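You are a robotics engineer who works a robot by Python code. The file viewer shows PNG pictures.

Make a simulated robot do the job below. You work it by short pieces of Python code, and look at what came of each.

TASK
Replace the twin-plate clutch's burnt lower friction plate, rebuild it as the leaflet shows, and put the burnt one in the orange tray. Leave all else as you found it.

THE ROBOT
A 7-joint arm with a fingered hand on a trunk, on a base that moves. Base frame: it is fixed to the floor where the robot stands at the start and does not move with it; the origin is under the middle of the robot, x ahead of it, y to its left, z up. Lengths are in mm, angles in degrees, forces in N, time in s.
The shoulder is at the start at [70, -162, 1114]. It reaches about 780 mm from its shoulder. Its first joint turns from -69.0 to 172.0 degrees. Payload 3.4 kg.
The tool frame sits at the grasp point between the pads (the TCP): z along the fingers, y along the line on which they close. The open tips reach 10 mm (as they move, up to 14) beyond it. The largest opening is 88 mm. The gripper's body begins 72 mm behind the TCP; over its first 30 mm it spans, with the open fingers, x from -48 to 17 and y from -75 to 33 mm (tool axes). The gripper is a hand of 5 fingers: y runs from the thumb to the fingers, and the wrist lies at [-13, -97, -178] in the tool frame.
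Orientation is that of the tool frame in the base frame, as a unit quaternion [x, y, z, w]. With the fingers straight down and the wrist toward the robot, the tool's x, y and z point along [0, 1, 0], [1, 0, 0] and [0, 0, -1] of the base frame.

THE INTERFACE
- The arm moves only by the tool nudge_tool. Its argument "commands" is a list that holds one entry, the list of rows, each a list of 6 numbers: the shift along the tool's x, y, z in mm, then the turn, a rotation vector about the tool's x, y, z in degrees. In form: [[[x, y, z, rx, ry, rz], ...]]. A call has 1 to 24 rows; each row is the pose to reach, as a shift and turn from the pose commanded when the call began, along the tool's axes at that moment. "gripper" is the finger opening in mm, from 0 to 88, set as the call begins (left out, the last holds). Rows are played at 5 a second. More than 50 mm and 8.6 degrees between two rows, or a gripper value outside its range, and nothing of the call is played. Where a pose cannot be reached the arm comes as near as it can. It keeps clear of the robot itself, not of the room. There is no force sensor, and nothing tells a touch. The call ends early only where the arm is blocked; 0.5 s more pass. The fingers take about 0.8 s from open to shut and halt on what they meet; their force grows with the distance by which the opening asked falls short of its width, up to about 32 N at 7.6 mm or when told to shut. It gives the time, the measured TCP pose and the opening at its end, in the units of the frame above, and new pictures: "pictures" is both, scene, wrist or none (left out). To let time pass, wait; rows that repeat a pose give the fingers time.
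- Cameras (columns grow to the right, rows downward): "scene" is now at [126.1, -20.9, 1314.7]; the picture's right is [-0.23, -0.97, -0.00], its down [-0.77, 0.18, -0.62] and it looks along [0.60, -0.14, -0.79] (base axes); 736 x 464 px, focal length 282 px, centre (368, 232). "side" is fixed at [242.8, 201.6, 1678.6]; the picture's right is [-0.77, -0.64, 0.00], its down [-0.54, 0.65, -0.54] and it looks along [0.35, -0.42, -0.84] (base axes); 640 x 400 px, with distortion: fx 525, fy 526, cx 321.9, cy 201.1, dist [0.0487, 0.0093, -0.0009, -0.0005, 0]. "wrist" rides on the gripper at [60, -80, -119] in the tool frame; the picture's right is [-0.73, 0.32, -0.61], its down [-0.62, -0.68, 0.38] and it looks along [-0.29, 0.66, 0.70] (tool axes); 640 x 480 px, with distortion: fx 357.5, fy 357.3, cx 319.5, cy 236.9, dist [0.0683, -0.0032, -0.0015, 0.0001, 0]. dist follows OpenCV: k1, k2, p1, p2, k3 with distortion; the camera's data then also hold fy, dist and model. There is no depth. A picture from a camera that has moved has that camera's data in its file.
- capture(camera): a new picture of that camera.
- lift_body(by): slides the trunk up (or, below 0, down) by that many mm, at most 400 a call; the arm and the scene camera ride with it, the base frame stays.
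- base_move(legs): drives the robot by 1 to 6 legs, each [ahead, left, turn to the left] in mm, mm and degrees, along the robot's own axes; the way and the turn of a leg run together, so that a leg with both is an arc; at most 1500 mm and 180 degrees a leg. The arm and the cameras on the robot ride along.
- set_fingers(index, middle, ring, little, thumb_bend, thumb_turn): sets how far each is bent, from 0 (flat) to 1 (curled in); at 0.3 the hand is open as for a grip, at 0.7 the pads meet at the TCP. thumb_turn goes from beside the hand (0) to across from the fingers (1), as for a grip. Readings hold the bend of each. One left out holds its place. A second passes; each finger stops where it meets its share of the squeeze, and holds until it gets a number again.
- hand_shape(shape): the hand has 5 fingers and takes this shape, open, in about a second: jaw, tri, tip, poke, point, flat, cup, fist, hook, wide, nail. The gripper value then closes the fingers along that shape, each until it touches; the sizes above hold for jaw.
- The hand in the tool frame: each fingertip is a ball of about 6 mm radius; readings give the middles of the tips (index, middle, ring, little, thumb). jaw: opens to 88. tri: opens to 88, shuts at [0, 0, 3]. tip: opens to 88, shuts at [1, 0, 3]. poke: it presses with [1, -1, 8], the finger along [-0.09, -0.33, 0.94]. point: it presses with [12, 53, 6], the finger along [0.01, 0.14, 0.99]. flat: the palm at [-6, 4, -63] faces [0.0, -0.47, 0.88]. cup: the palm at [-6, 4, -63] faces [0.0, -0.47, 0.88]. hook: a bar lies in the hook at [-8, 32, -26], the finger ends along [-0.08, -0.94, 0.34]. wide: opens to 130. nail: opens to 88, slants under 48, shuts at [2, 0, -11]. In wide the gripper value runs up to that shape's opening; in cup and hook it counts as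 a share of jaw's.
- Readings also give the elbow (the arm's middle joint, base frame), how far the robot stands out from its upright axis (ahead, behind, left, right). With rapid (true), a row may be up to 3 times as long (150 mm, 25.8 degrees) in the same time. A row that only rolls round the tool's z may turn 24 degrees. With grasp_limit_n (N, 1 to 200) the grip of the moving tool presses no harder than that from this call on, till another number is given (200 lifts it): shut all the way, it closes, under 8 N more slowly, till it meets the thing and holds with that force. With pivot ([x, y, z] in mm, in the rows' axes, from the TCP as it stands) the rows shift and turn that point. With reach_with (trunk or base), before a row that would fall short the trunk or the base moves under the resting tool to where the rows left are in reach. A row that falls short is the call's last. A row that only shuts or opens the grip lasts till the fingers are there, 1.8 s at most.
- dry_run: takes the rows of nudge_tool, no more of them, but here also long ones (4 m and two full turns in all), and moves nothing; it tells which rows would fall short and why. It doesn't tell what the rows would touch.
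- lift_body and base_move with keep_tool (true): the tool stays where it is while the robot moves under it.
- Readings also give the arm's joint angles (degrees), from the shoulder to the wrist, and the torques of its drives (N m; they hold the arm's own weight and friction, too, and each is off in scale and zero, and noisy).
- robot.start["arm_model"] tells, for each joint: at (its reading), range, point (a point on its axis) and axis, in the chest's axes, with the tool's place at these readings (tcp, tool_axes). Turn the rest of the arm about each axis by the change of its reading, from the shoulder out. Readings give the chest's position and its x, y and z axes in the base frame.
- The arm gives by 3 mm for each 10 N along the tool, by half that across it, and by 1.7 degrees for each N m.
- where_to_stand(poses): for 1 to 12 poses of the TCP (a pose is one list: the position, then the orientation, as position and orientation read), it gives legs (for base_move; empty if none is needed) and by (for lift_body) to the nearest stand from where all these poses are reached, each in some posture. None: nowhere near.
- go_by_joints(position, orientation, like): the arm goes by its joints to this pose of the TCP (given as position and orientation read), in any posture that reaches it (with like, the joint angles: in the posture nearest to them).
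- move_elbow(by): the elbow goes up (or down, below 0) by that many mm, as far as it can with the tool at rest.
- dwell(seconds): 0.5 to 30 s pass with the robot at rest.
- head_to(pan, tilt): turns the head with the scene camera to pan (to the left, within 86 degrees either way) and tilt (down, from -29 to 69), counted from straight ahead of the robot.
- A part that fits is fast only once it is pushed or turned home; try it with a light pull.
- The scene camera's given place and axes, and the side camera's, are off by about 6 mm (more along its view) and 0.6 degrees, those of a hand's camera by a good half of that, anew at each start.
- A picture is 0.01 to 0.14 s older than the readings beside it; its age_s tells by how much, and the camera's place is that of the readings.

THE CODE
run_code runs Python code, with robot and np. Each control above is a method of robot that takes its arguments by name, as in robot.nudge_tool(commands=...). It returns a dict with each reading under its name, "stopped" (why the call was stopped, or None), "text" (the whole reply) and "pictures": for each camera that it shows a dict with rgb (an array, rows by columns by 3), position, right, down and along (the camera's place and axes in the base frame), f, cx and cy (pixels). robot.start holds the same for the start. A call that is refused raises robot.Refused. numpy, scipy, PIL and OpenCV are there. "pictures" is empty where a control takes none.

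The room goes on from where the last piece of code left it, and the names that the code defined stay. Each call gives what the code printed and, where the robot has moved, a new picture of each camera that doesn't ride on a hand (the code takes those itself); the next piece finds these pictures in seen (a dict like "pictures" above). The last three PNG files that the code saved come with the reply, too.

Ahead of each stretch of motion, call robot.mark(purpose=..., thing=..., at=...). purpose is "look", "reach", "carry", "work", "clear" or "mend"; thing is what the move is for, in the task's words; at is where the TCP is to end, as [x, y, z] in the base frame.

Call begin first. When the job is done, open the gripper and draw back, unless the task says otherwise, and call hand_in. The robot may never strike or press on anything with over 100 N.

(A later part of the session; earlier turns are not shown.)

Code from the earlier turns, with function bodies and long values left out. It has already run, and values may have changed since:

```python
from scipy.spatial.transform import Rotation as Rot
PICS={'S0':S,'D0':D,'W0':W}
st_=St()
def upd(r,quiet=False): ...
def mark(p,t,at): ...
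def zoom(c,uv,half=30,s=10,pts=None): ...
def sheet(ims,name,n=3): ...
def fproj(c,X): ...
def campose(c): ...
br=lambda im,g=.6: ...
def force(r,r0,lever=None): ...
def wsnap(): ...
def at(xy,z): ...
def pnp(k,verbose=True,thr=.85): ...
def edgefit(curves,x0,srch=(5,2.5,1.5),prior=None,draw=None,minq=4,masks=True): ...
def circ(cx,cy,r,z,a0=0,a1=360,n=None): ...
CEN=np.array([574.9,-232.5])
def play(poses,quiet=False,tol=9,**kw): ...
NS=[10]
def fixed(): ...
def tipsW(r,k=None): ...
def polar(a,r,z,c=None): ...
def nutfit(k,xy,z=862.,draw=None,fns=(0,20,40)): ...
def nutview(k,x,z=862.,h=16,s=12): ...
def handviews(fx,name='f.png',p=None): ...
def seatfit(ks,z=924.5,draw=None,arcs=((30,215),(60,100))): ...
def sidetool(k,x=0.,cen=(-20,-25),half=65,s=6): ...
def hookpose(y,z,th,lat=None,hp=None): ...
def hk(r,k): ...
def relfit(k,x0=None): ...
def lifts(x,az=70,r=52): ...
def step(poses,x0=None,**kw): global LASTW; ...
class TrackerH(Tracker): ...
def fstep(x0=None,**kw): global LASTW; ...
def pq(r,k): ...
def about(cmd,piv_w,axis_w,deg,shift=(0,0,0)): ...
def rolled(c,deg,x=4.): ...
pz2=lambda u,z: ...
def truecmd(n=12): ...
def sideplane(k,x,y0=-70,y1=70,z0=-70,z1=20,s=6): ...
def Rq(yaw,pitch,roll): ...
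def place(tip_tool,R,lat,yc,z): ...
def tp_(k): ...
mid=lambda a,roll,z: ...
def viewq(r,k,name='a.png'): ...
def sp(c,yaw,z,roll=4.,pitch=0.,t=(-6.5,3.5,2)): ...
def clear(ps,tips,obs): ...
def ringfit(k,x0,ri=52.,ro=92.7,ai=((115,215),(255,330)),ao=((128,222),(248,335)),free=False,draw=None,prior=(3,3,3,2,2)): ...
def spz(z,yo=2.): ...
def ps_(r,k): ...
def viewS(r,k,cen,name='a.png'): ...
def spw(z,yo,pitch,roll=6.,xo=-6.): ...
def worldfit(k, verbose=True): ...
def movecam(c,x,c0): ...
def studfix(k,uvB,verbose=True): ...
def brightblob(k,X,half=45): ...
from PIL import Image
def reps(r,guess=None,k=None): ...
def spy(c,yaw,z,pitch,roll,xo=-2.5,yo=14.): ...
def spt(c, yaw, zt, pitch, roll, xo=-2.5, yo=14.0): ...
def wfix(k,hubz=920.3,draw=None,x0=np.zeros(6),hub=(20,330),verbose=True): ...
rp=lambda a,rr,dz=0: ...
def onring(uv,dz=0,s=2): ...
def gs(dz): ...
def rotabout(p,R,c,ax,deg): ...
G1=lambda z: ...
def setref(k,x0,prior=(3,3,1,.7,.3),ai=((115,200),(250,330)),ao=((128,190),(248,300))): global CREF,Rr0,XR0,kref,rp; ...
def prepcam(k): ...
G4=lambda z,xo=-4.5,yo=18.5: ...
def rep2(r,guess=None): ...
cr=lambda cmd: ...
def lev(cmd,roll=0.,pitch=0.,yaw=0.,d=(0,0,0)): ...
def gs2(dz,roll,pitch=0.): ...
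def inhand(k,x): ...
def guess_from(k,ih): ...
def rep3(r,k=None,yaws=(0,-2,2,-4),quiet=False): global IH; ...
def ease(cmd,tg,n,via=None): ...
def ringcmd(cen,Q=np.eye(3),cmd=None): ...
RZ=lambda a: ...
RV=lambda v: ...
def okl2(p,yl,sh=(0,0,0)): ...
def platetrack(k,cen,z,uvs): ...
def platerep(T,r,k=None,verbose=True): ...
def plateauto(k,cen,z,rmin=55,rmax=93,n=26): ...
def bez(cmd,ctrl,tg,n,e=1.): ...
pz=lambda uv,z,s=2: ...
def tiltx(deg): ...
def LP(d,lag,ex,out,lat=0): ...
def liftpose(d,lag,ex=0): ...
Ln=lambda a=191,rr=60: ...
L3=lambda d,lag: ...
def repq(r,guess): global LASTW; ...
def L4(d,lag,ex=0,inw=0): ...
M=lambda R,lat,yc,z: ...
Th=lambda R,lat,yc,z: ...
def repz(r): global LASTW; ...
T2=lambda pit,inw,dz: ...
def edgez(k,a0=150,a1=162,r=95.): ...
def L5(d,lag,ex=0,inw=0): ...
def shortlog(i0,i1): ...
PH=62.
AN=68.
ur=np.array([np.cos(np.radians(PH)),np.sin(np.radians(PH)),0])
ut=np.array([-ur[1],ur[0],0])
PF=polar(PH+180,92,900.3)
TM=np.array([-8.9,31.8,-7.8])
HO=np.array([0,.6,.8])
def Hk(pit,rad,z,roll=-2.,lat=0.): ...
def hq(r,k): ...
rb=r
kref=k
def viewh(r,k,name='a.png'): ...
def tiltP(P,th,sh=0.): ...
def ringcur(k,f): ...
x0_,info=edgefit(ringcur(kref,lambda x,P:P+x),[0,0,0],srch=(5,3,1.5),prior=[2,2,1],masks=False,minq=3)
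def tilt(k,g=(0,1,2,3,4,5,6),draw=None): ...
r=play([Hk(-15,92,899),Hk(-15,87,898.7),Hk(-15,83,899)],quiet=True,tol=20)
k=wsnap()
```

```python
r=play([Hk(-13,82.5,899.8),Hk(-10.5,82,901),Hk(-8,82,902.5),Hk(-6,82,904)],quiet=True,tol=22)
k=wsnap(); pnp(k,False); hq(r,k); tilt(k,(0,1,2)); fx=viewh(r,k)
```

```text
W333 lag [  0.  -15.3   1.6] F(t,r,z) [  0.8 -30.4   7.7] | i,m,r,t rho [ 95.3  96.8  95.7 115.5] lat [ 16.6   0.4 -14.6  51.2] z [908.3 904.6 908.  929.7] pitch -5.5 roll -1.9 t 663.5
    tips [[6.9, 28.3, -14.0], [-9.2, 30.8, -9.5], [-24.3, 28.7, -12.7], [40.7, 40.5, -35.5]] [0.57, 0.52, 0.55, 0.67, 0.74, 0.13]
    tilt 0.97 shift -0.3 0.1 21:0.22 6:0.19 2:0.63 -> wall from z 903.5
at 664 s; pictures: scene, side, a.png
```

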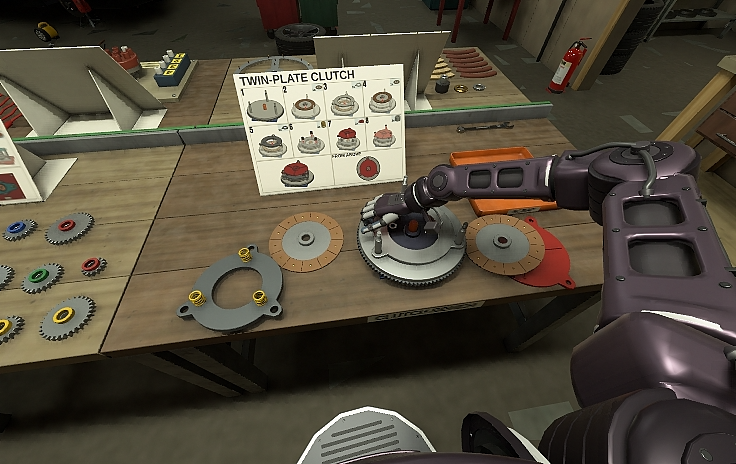

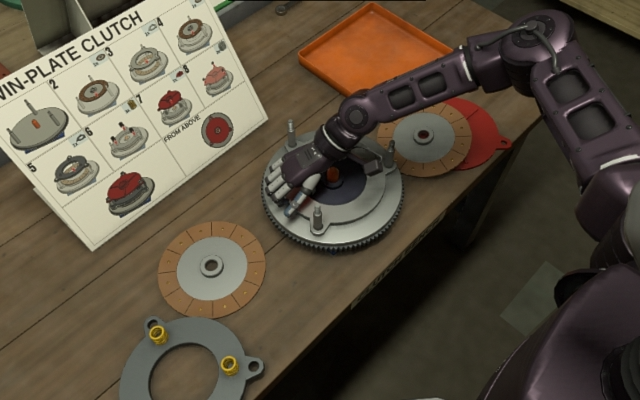

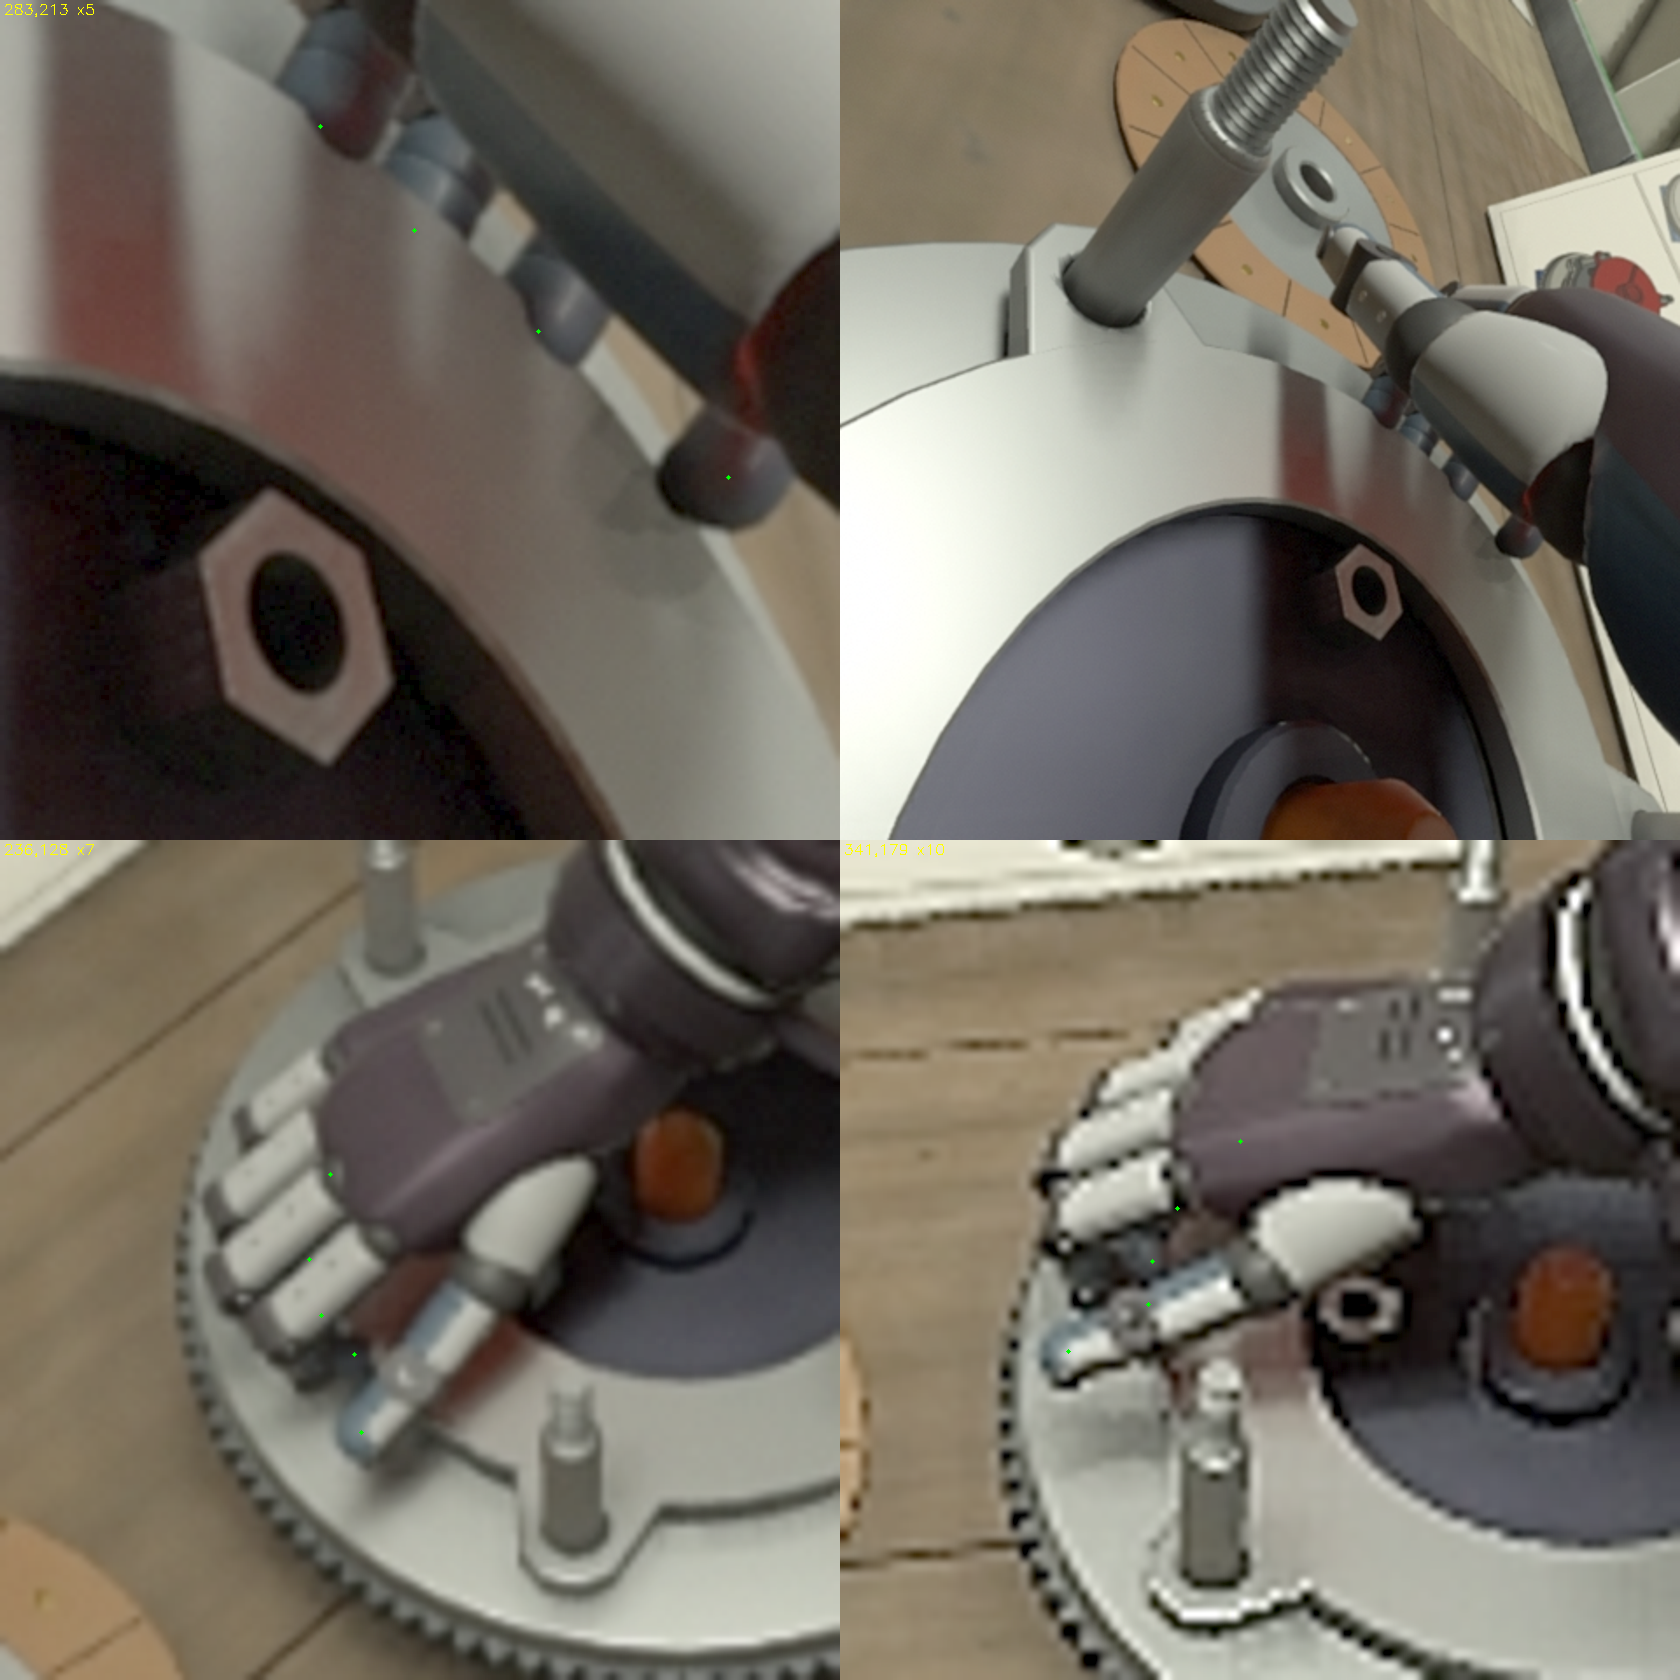

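```python
mark('work','intermediate ring',Hk(4,83,918)[0])
r=play([Hk(-4,82,905.5),Hk(-2,82,907.2),Hk(0,82.3,909),Hk(2,82.5,911)],quiet=True,tol=22)
k=wsnap(); pnp(k,False); hq(r,k); tilt(k,(1,2,3,4)); fx=viewh(r,k)
```

```text
W334 lag [  0.1 -15.8   2.7] F(t,r,z) [ -1.  -29.8  11. ] | i,m,r,t rho [ 96.8  96.8  96.8 119.5] lat [ 15.7   0.2 -14.1  50.9] z [914.7 910.2 914.3 934.7] pitch 2.6 roll -1.5 t 664.8
    tips [[6.1, 28.3, -14.0], [-9.2, 29.6, -9.2], [-23.6, 28.2, -12.8], [40.7, 40.5, -35.5]] [0.59, 0.54, 0.56, 0.67, 0.74, 0.13]
    tilt 1.34 shift 2.6 -0.4 22:0.20 12:0.28 6:0.20 -> wall from z 904.7
at 665 s; pictures: scene, side, a.png
```

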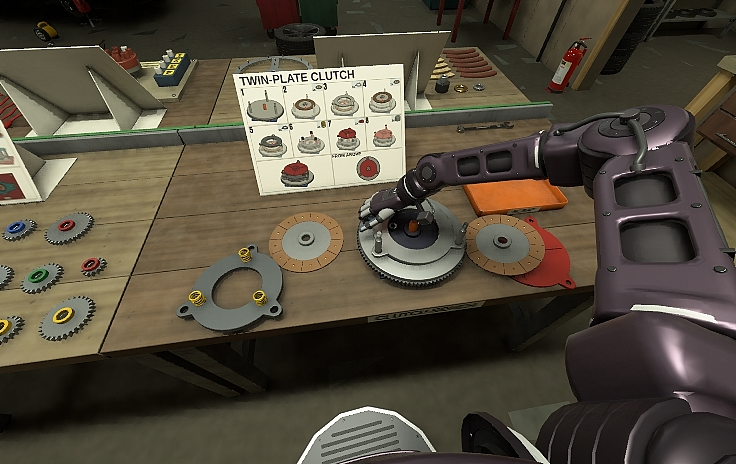

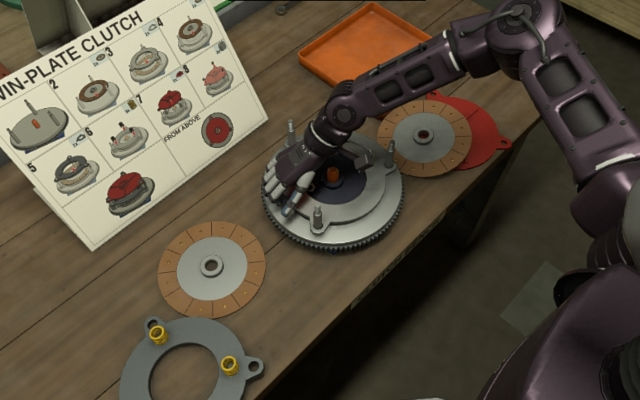

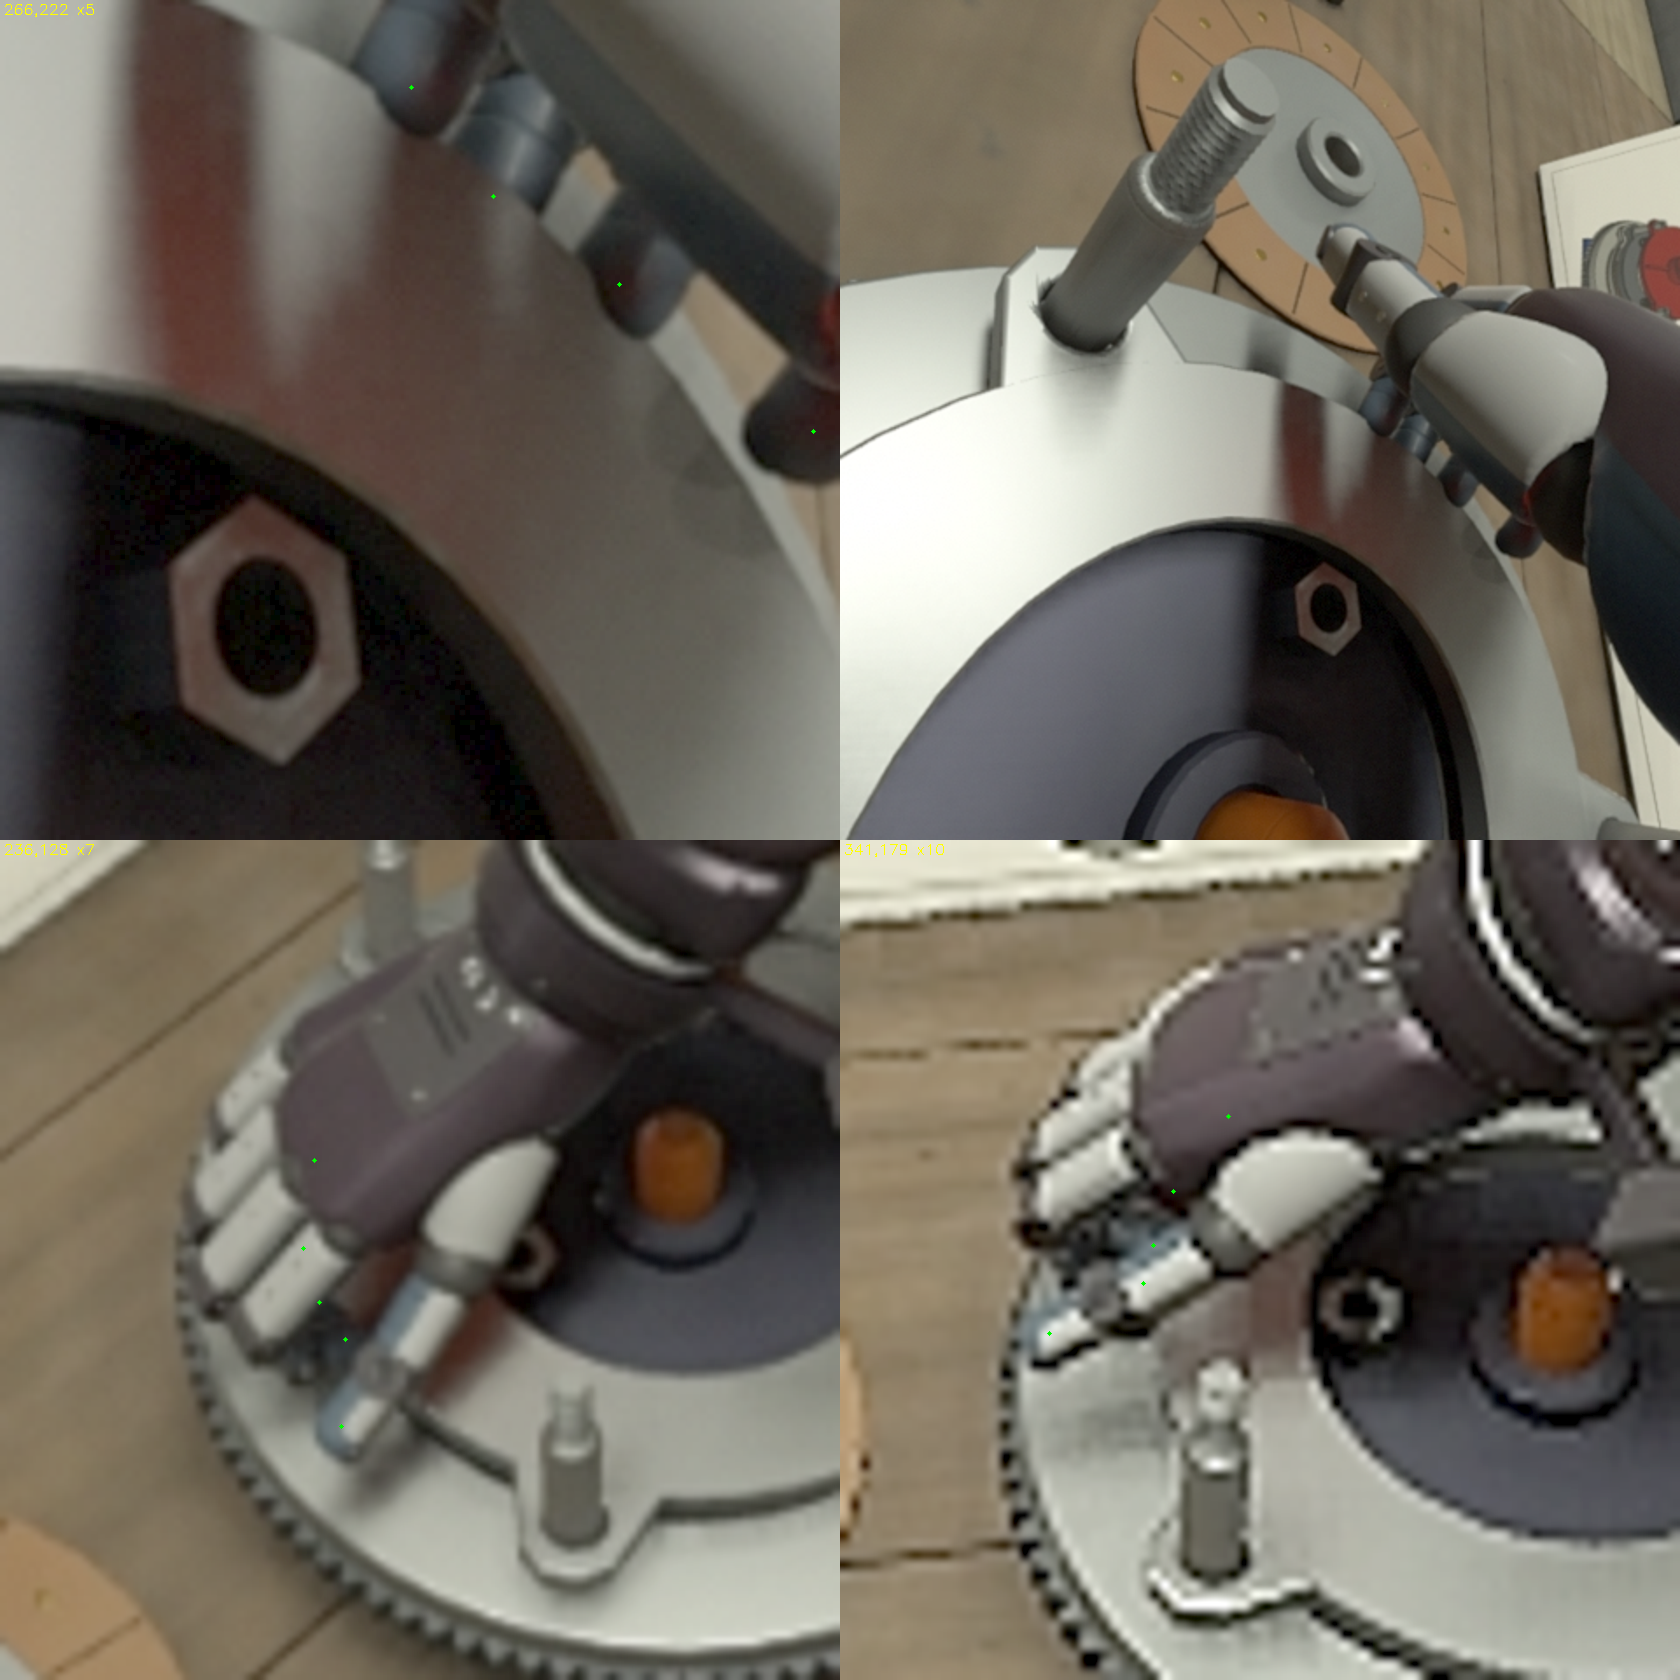

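```python
DK=['D%d'%i for i in range(NS[0]-4,NS[0]+1)]; WK=['W330','W331','W332','W333','W334']
def curW(k,f): return [(k,lambda x:f(x,circ(CEN[0],CEN[1],60.2,907.4,86,150,24))),(k,lambda x:f(x,circ(CEN[0],CEN[1],60.2,907.4,10,50,14)))]
def tiltW(k,g):
    best=None
    for t0 in g:
        x,info=edgefit(curW(k,lambda x,P:tiltP(P+x0_,x[0],-.6)+x[1]*ut),[t0,0],srch=(6,3,1.5),prior=[3,.5],masks=False,minq=3)
        sc=sum(int(t.split(':')[0])*np.exp(-float(t.split(':')[1])/.5) for t in info.split() if ':' in t)
        if best is None or sc>best[0]: best=(sc,x,info)
    return best[1][0],best[2]
def curD(k,f): return [(k,lambda x:f(x,circ(CEN[0],CEN[1],60.2,908.3,105,170,20)))]
d0,info=edgefit(curD(DK[2],lambda x,P:P+[0,0,x[0]]),[0],srch=(3,1.5),masks=False,minq=3); print(d0,info)
def tiltD(k,g):
    best=None
    for t0 in g:
        x,info=edgefit(curD(k,lambda x,P:tiltP(P+[0,0,d0[0]],x[0])),[t0],srch=(2.5,1.5),masks=False,minq=3)
        sc=sum(int(t.split(':')[0])*np.exp(-float(t.split(':')[1])/.5) for t in info.split() if ':' in t)
        if best is None or sc>best[0]: best=(sc,x,info)
    return best[1][0],best[2]
for w_,d_ in zip(WK,DK): print(w_,tiltW(w_,(0,1,2,3)),tiltD(d_,(0,1,2,3)), pnp(w_,True) is None)
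def mid(k):
    c=PICS[k]; T=np.array(c['tips']); p,R=campose(c); W_=T@R.T+p
    return br(zoom(c,fproj(c,W_[[1]])[0],45,9,pts=fproj(c,W_)),.6)
sheet([mid(k_) for k_ in WK[2:]],'a.png',3)
```

```text
[0.85] 20:0.16
W330 n 27 med 0.22 sg [0.43 0.4  0.3 ] tcp [ 604.8  -159.11  887.85] -cmd [ 0.25 -1.35 -1.39] rot [0.29 0.07 0.19]
W330 (np.float64(0.1674003006441321), '22:0.32 13:0.28') (np.float64(-0.11192876899928693), '20:0.11') False
W331 n 27 med 0.25 sg [0.42 0.39 0.3 ] tcp [ 600.52 -166.57  884.75] -cmd [1.6  1.79 0.01] rot [0.11 0.08 0.4 ]
W331 (np.float64(-0.2344164684297281), '22:0.20 12:0.32') (np.float64(0.011971110448207242), '20:0.15') False
W332 n 28 med 0.27 sg [0.42 0.4  0.3 ] tcp [ 598.78 -169.9   885.37] -cmd [5.96 9.93 1.63] rot [-0.37  0.28  0.83]
W332 (np.float64(0.17167410396917004), '23:0.32 11:0.26') (np.float64(0.02887537073889595), '20:0.16') False
W333 n 25 med 0.26 sg [0.35 0.34 0.33] tcp [ 598.57 -169.12  891.83] -cmd [ 7.23 13.5  -1.58] rot [-0.38  0.33  0.75]
W333 (np.float64(1.0955388106668535), '23:0.29 8:0.34') (np.float64(0.8018964192928196), '20:0.21') False
W334 n 27 med 0.17 sg [0.36 0.36 0.33] tcp [ 598.6  -169.5   902.03] -cmd [ 7.63 13.82 -2.78] rot [-0.27  0.69  0.8 ]
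W334 (np.float64(3.1464965516035797), '11:0.36 14:0.30') (np.float64(1.825294034480629), '20:0.18') False
at 665 s; pictures: none, as the robot has not moved
```

```python
def tilt2P(P,a,b,sh=-.5,st=0.):
    # a: rise per radial direction (deg), b: rise per tangential direction (deg)
    Q=Rot.from_rotvec(np.radians(a)*-ut+np.radians(b)*ur).as_matrix(); c0=at(CEN,900.3)
    return (np.asarray(P)-c0)@Q.T+c0+[0,0,92*np.radians(np.hypot(a,b))]+sh*ur+st*ut
def arcs(w_,d_,s_):
    return [(w_,60.2,907.4,86,150,24),(w_,60.2,907.4,5,50,16),(d_,60.2,908.3,100,200,26),(d_,60.2,908.3,205,260,14),(d_,95,908.3,130,215,24),(s_,60.2,908.3,95,215,24),(s_,95,908.3,135,215,20)]
SK=['S'+d_[1:] for d_ in DK]
for s_ in SK: pnp(s_,False)
AO=[]
for (kk,rr,z,a0,a1,n) in arcs(WK[2],DK[2],SK[2]):
    x,info=edgefit([(kk,lambda x:circ(CEN[0],CEN[1],rr,z+x[0],a0,a1,n)-.5*ur)],[0.],srch=(5 if kk[0]=='W' else 2,1.5),masks=False,minq=2.5); AO.append(x[0]); print(kk,rr,a0,np.round(x,2),info)
def tilt2(w_,d_,s_,g,gb=(0,-1,1),draw=None):
    cur=[(A[0],lambda x,A=A,o=o:tilt2P(circ(CEN[0],CEN[1],A[1],A[2]+o,*A[3:]),x[0],x[1])+(x[2:5] if A[0][0]=='W' else 0)) for A,o in zip(arcs(w_,d_,s_),AO)]
    best=None
    for t0 in g:
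        for b0 in gb:
            x,info=edgefit(cur,[t0,b0,0,0,0],srch=(3,2,1.3),prior=[3,3,.4,.4,.4],masks=False,minq=2.5)
            sc=sum(int(t.split(':')[0])*np.exp(-float(t.split(':')[1])/.5) for t in info.split() if ':' in t)
            if best is None or sc>best[0]: best=(sc,x,info)
    x=best[1]; e=tilt2P([polar(PH,95,900.3),polar(AN,60.2,900.3)],x[0],x[1])[:,2]
    if draw: edgefit(cur,x,srch=(1.3,),prior=[.01]*5,masks=False,draw=(draw,600))
    print('    tilt',np.round(x,2),best[2],'outer edge %.1f  inner at nut %.1f'%tuple(e)); return x
for i in (2,3,4): tilt2(WK[i],DK[i],SK[i],(.2,1,2,3),draw='a.png')
```

```text
W332 60.2 86 [-1.14] 18:0.64
W332 60.2 5 [0.01] 10:0.06
D86 60.2 100 [0.53] 26:0.12
D86 60.2 205 [-4.29] 14:0.27
D86 95 130 [1.51] 24:0.30
S86 60.2 95 [0.46] 24:0.18
S86 95 135 [0.74] 19:0.14
    tilt [ 0.19 -0.56  0.17 -0.57 -0.06] 19:0.30 16:0.12 26:0.18 14:0.31 24:0.33 24:0.14 20:0.17 outer edge 901.6  inner at nut 901.4
    tilt [ 0.67 -0.06  0.09  0.02 -0.12] 21:0.50 16:0.16 26:0.15 13:0.23 22:0.31 24:0.19 20:0.15 outer edge 902.5  inner at nut 902.1
    tilt [ 2.2  -0.79  0.95  0.72  0.48] 23:0.11 9:0.10 26:0.14 9:0.28 21:0.33 24:0.08 20:0.23 outer edge 907.7  inner at nut 906.3
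at 665 s; pictures: a.png
```

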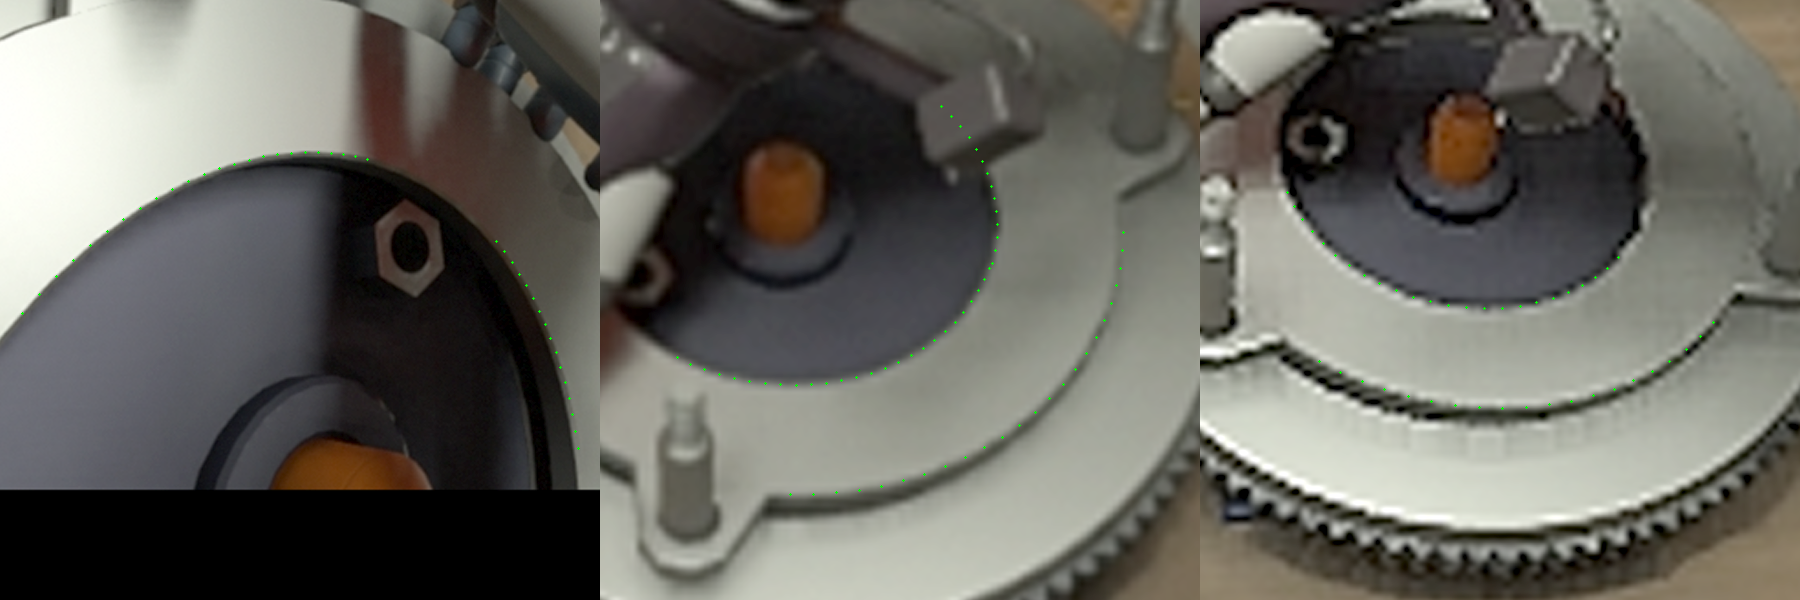

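```python
def rep2(r,g,view=True):
    global k,fx
    k=wsnap(); pnp(k,False); hq(r,k); fx=viewh(r,k); return tilt2(k,fx[1],fx[0],g,gb=(0,-1))
r=upd(robot.set_fingers(ring=.33),True); x=rep2(r,(0.2,1.2,2.2))
```

```text
W335 lag [-0.1 -7.6 -0.8] F(t,r,z) [ -3.5 -11.9   0.1] | i,m,r,t rho [ 95.1  97.3  97.4 112.2] lat [ 16.7  -0.  -13.4  50.9] z [917.1 911.4 913.8 938.5] pitch 1.9 roll -1.7 t 666.1
    tips [[7.2, 34.7, -12.9], [-9.4, 38.5, -6.8], [-22.8, 37.6, -8.8], [40.7, 40.5, -35.5]] [0.5, 0.44, 0.45, 0.67, 0.74, 0.13]
    tilt [ 1.99 -0.64  0.27 -0.14 -0.02] 23:0.28 16:0.22 26:0.10 12:0.42 22:0.29 24:0.17 19:0.22 outer edge 907.0  inner at nut 905.7
at 666 s; pictures: scene, side, a.png
```

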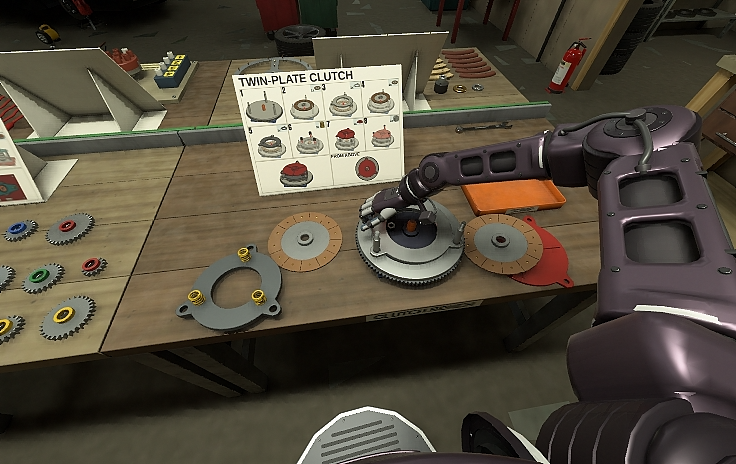

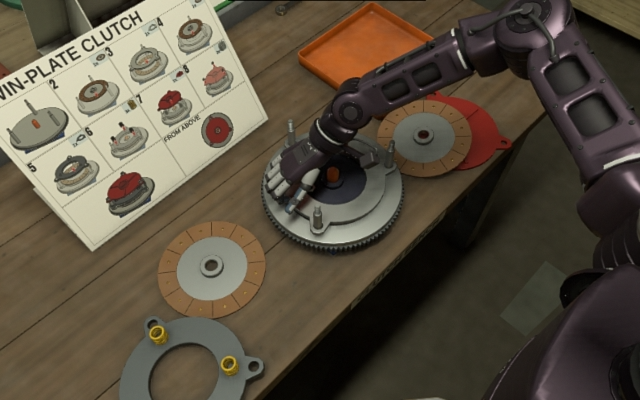

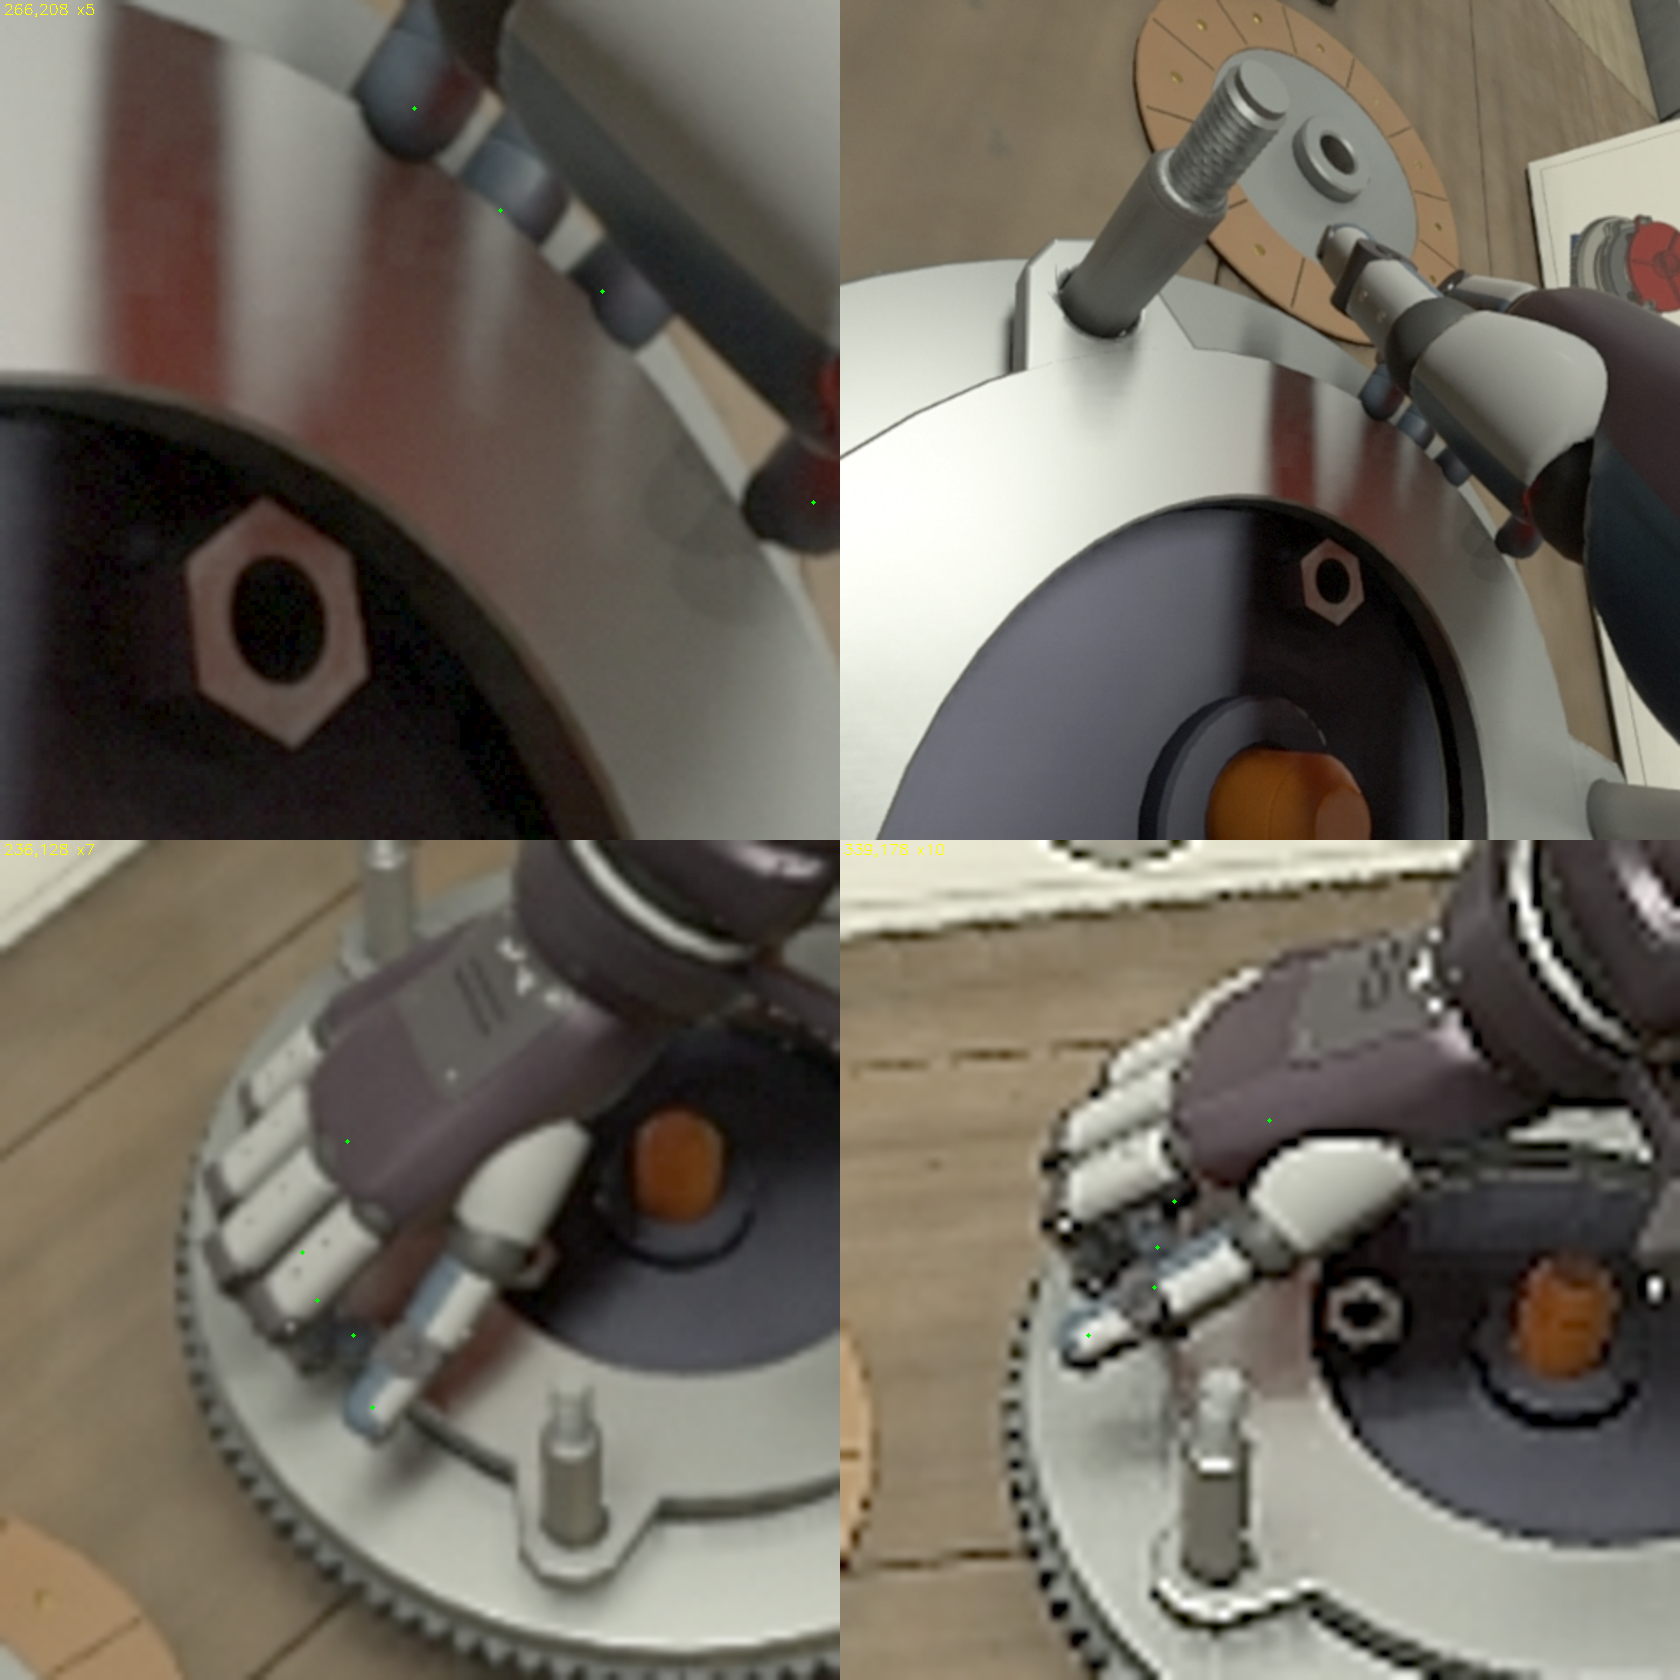

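```python
r=play([st_.cmd]*2,quiet=True,tol=22,grasp_limit_n=200); x=rep2(r,(0.2,1.2,2.2))
```

```text
W336 lag [ 1.4 -2.4 -0.8] F(t,r,z) [-3.  -2.8 -3.5] | i,m,r,t rho [ 83.7  95.9 106.9 106.8] lat [ 15.2  -1.1 -15.8  49.3] z [918.4 913.1 908.7 938.8] pitch 1.5 roll -1.7 t 667.1
    tips [[7.2, 28.6, -13.8], [-9.0, 42.3, -8.3], [-23.6, 52.2, -3.7], [40.7, 40.5, -35.5]] [0.58, 0.4, 0.29, 0.67, 0.74, 0.13]
    tilt [-0.   -0.    0.28 -0.14 -0.17] 23:0.33 14:0.18 26:0.12 14:0.28 23:0.30 24:0.16 20:0.15 outer edge 900.3  inner at nut 900.3
at 667 s; pictures: scene, side, a.png
```

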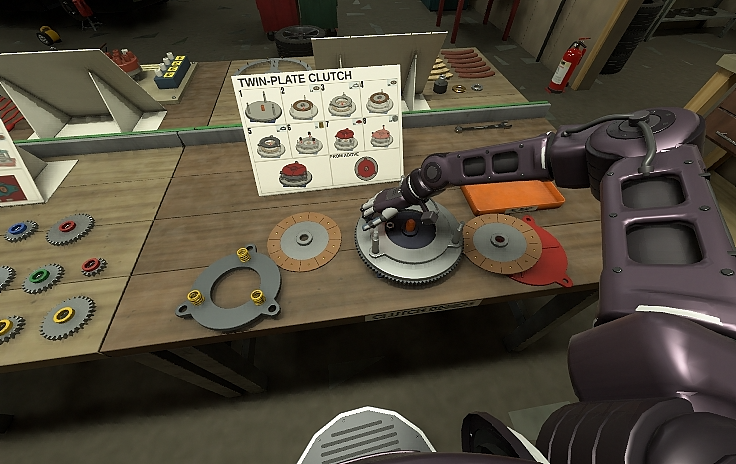

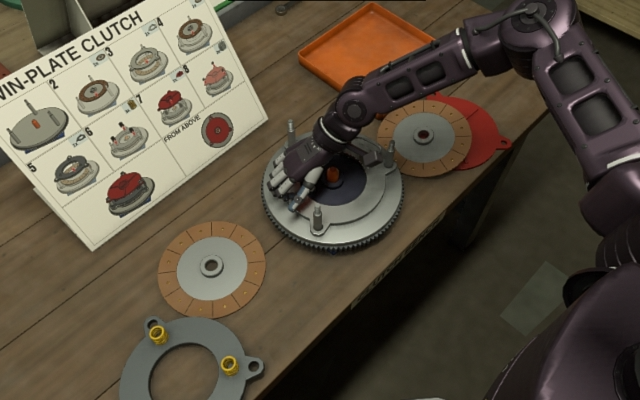

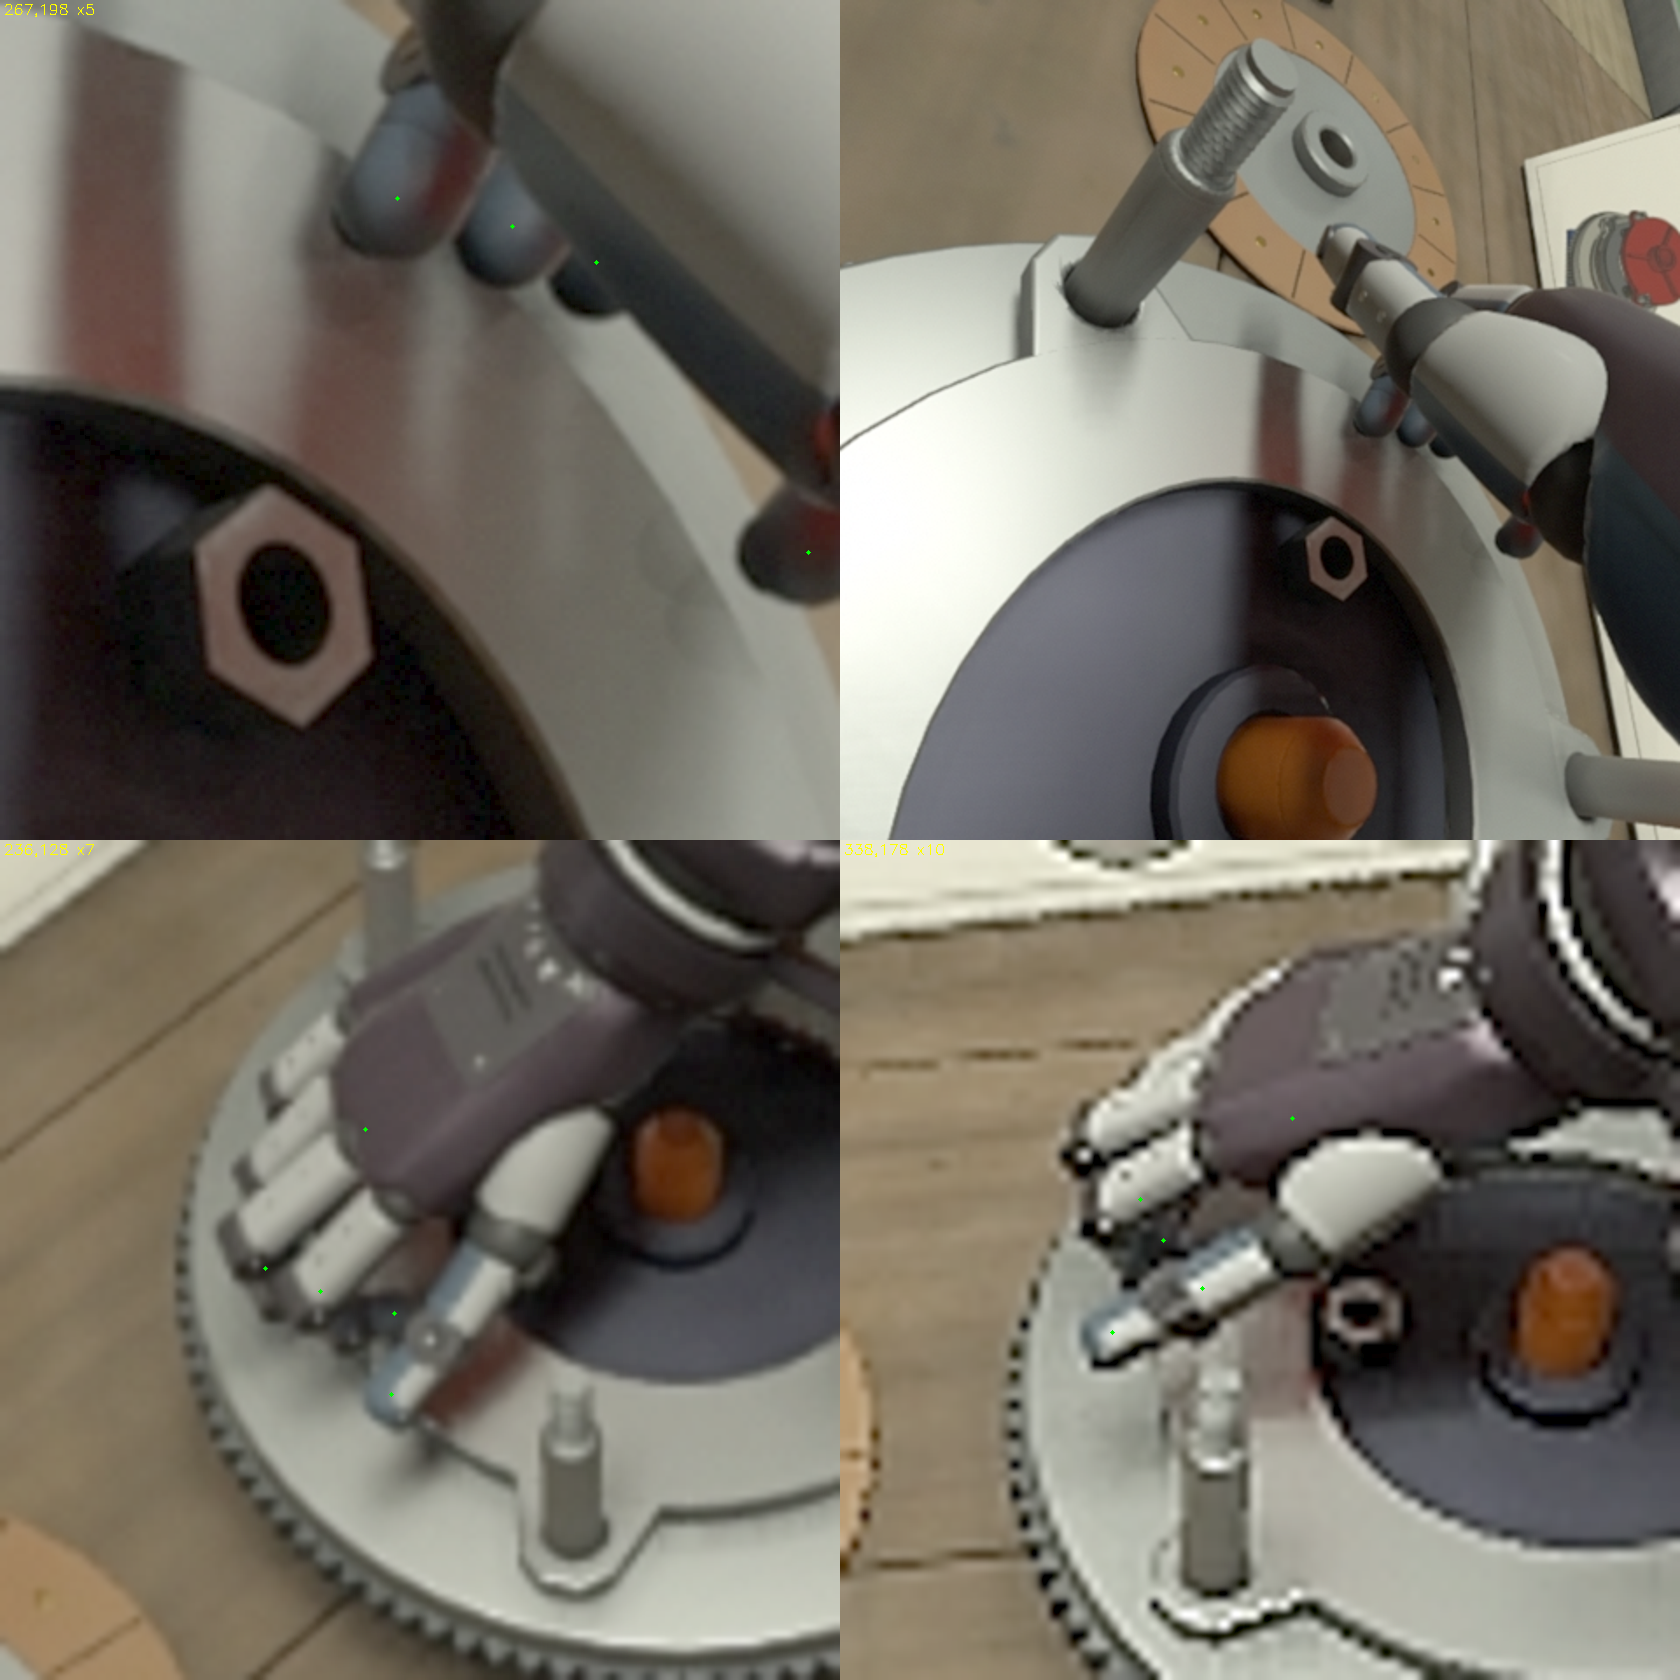

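```python
mark('mend','intermediate ring',Hk(-10,112,924,8)[0])
r=play([Hk(1,88,915),Hk(-3,101,921,2),Hk(-8,110,924,7)],quiet=True,tol=22)
r=upd(robot.hand_shape(shape='hook'),True); print(r['fingertips'])
r=upd(robot.set_fingers(index=.1,little=0,thumb_bend=.35,thumb_turn=.3),True); rb=r
k=wsnap(); pnp(k,False); hq(r,k); print(r['fingertips']); fx=viewh(r,k)
for pit,ro in ((-15,10),(-15,12),(-5,12)):
    p_,R_=Hk(pit,97,901.5,ro); T=np.array(r['fingertips'])@R_.T+p_-HO; d=T-at(CEN,0); print(pit,ro,'rho',np.round(np.hypot(d[:,0],d[:,1]),1),'lat',np.round(d@ut,1),'z',np.round(T[:,2],1))
```

```text
[[6.9, 28.1, -13.3], [-9.1, 31.9, -7.7], [-23.5, 26.4, -12.9], [-39.0, 18.0, -25.1], [40.7, 40.5, -35.5]]
W337 lag [ 3.9 -3.  -0.4] F(t,r,z) [0. 0. 0.] | i,m,r,t rho [128.9 113.6 109.1  99.3] lat [ 10.8  -4.2 -19.1  71.3] z [926.6 925.  927.5 946.6] pitch -8.1 roll 7.3 t 670.4
    tips [[5.9, 46.7, -5.2], [-9.1, 31.9, -7.7], [-23.5, 26.4, -12.9], [68.8, -10.0, -25.5]] [0.36, 0.52, 0.58, 0.35, 0.4, 0.25]
[[5.9, 46.7, -5.2], [-9.1, 31.9, -7.7], [-23.5, 26.4, -12.9], [-42.8, 44.7, -21.9], [68.8, -10.0, -25.5]]
-15 10 rho [112.4  97.1  92.4 113.2  88.1] lat [ 15.   -0.2 -15.3 -35.8  73.4] z [905.4 901.4 902.5 912.6 920.6]
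-15 12 rho [112.3  97.1  92.6 113.6  86.8] lat [ 15.   -0.2 -15.3 -36.1  72.3] z [905.9 901.4 902.  911.4 923. ]
-5 12 rho [112.8  97.1  92.7 115.1  89.3] lat [ 15.   -0.2 -15.3 -36.1  72.3] z [903.3 901.4 903.  909.3 931.2]
at 670 s; pictures: scene, side, a.png
```

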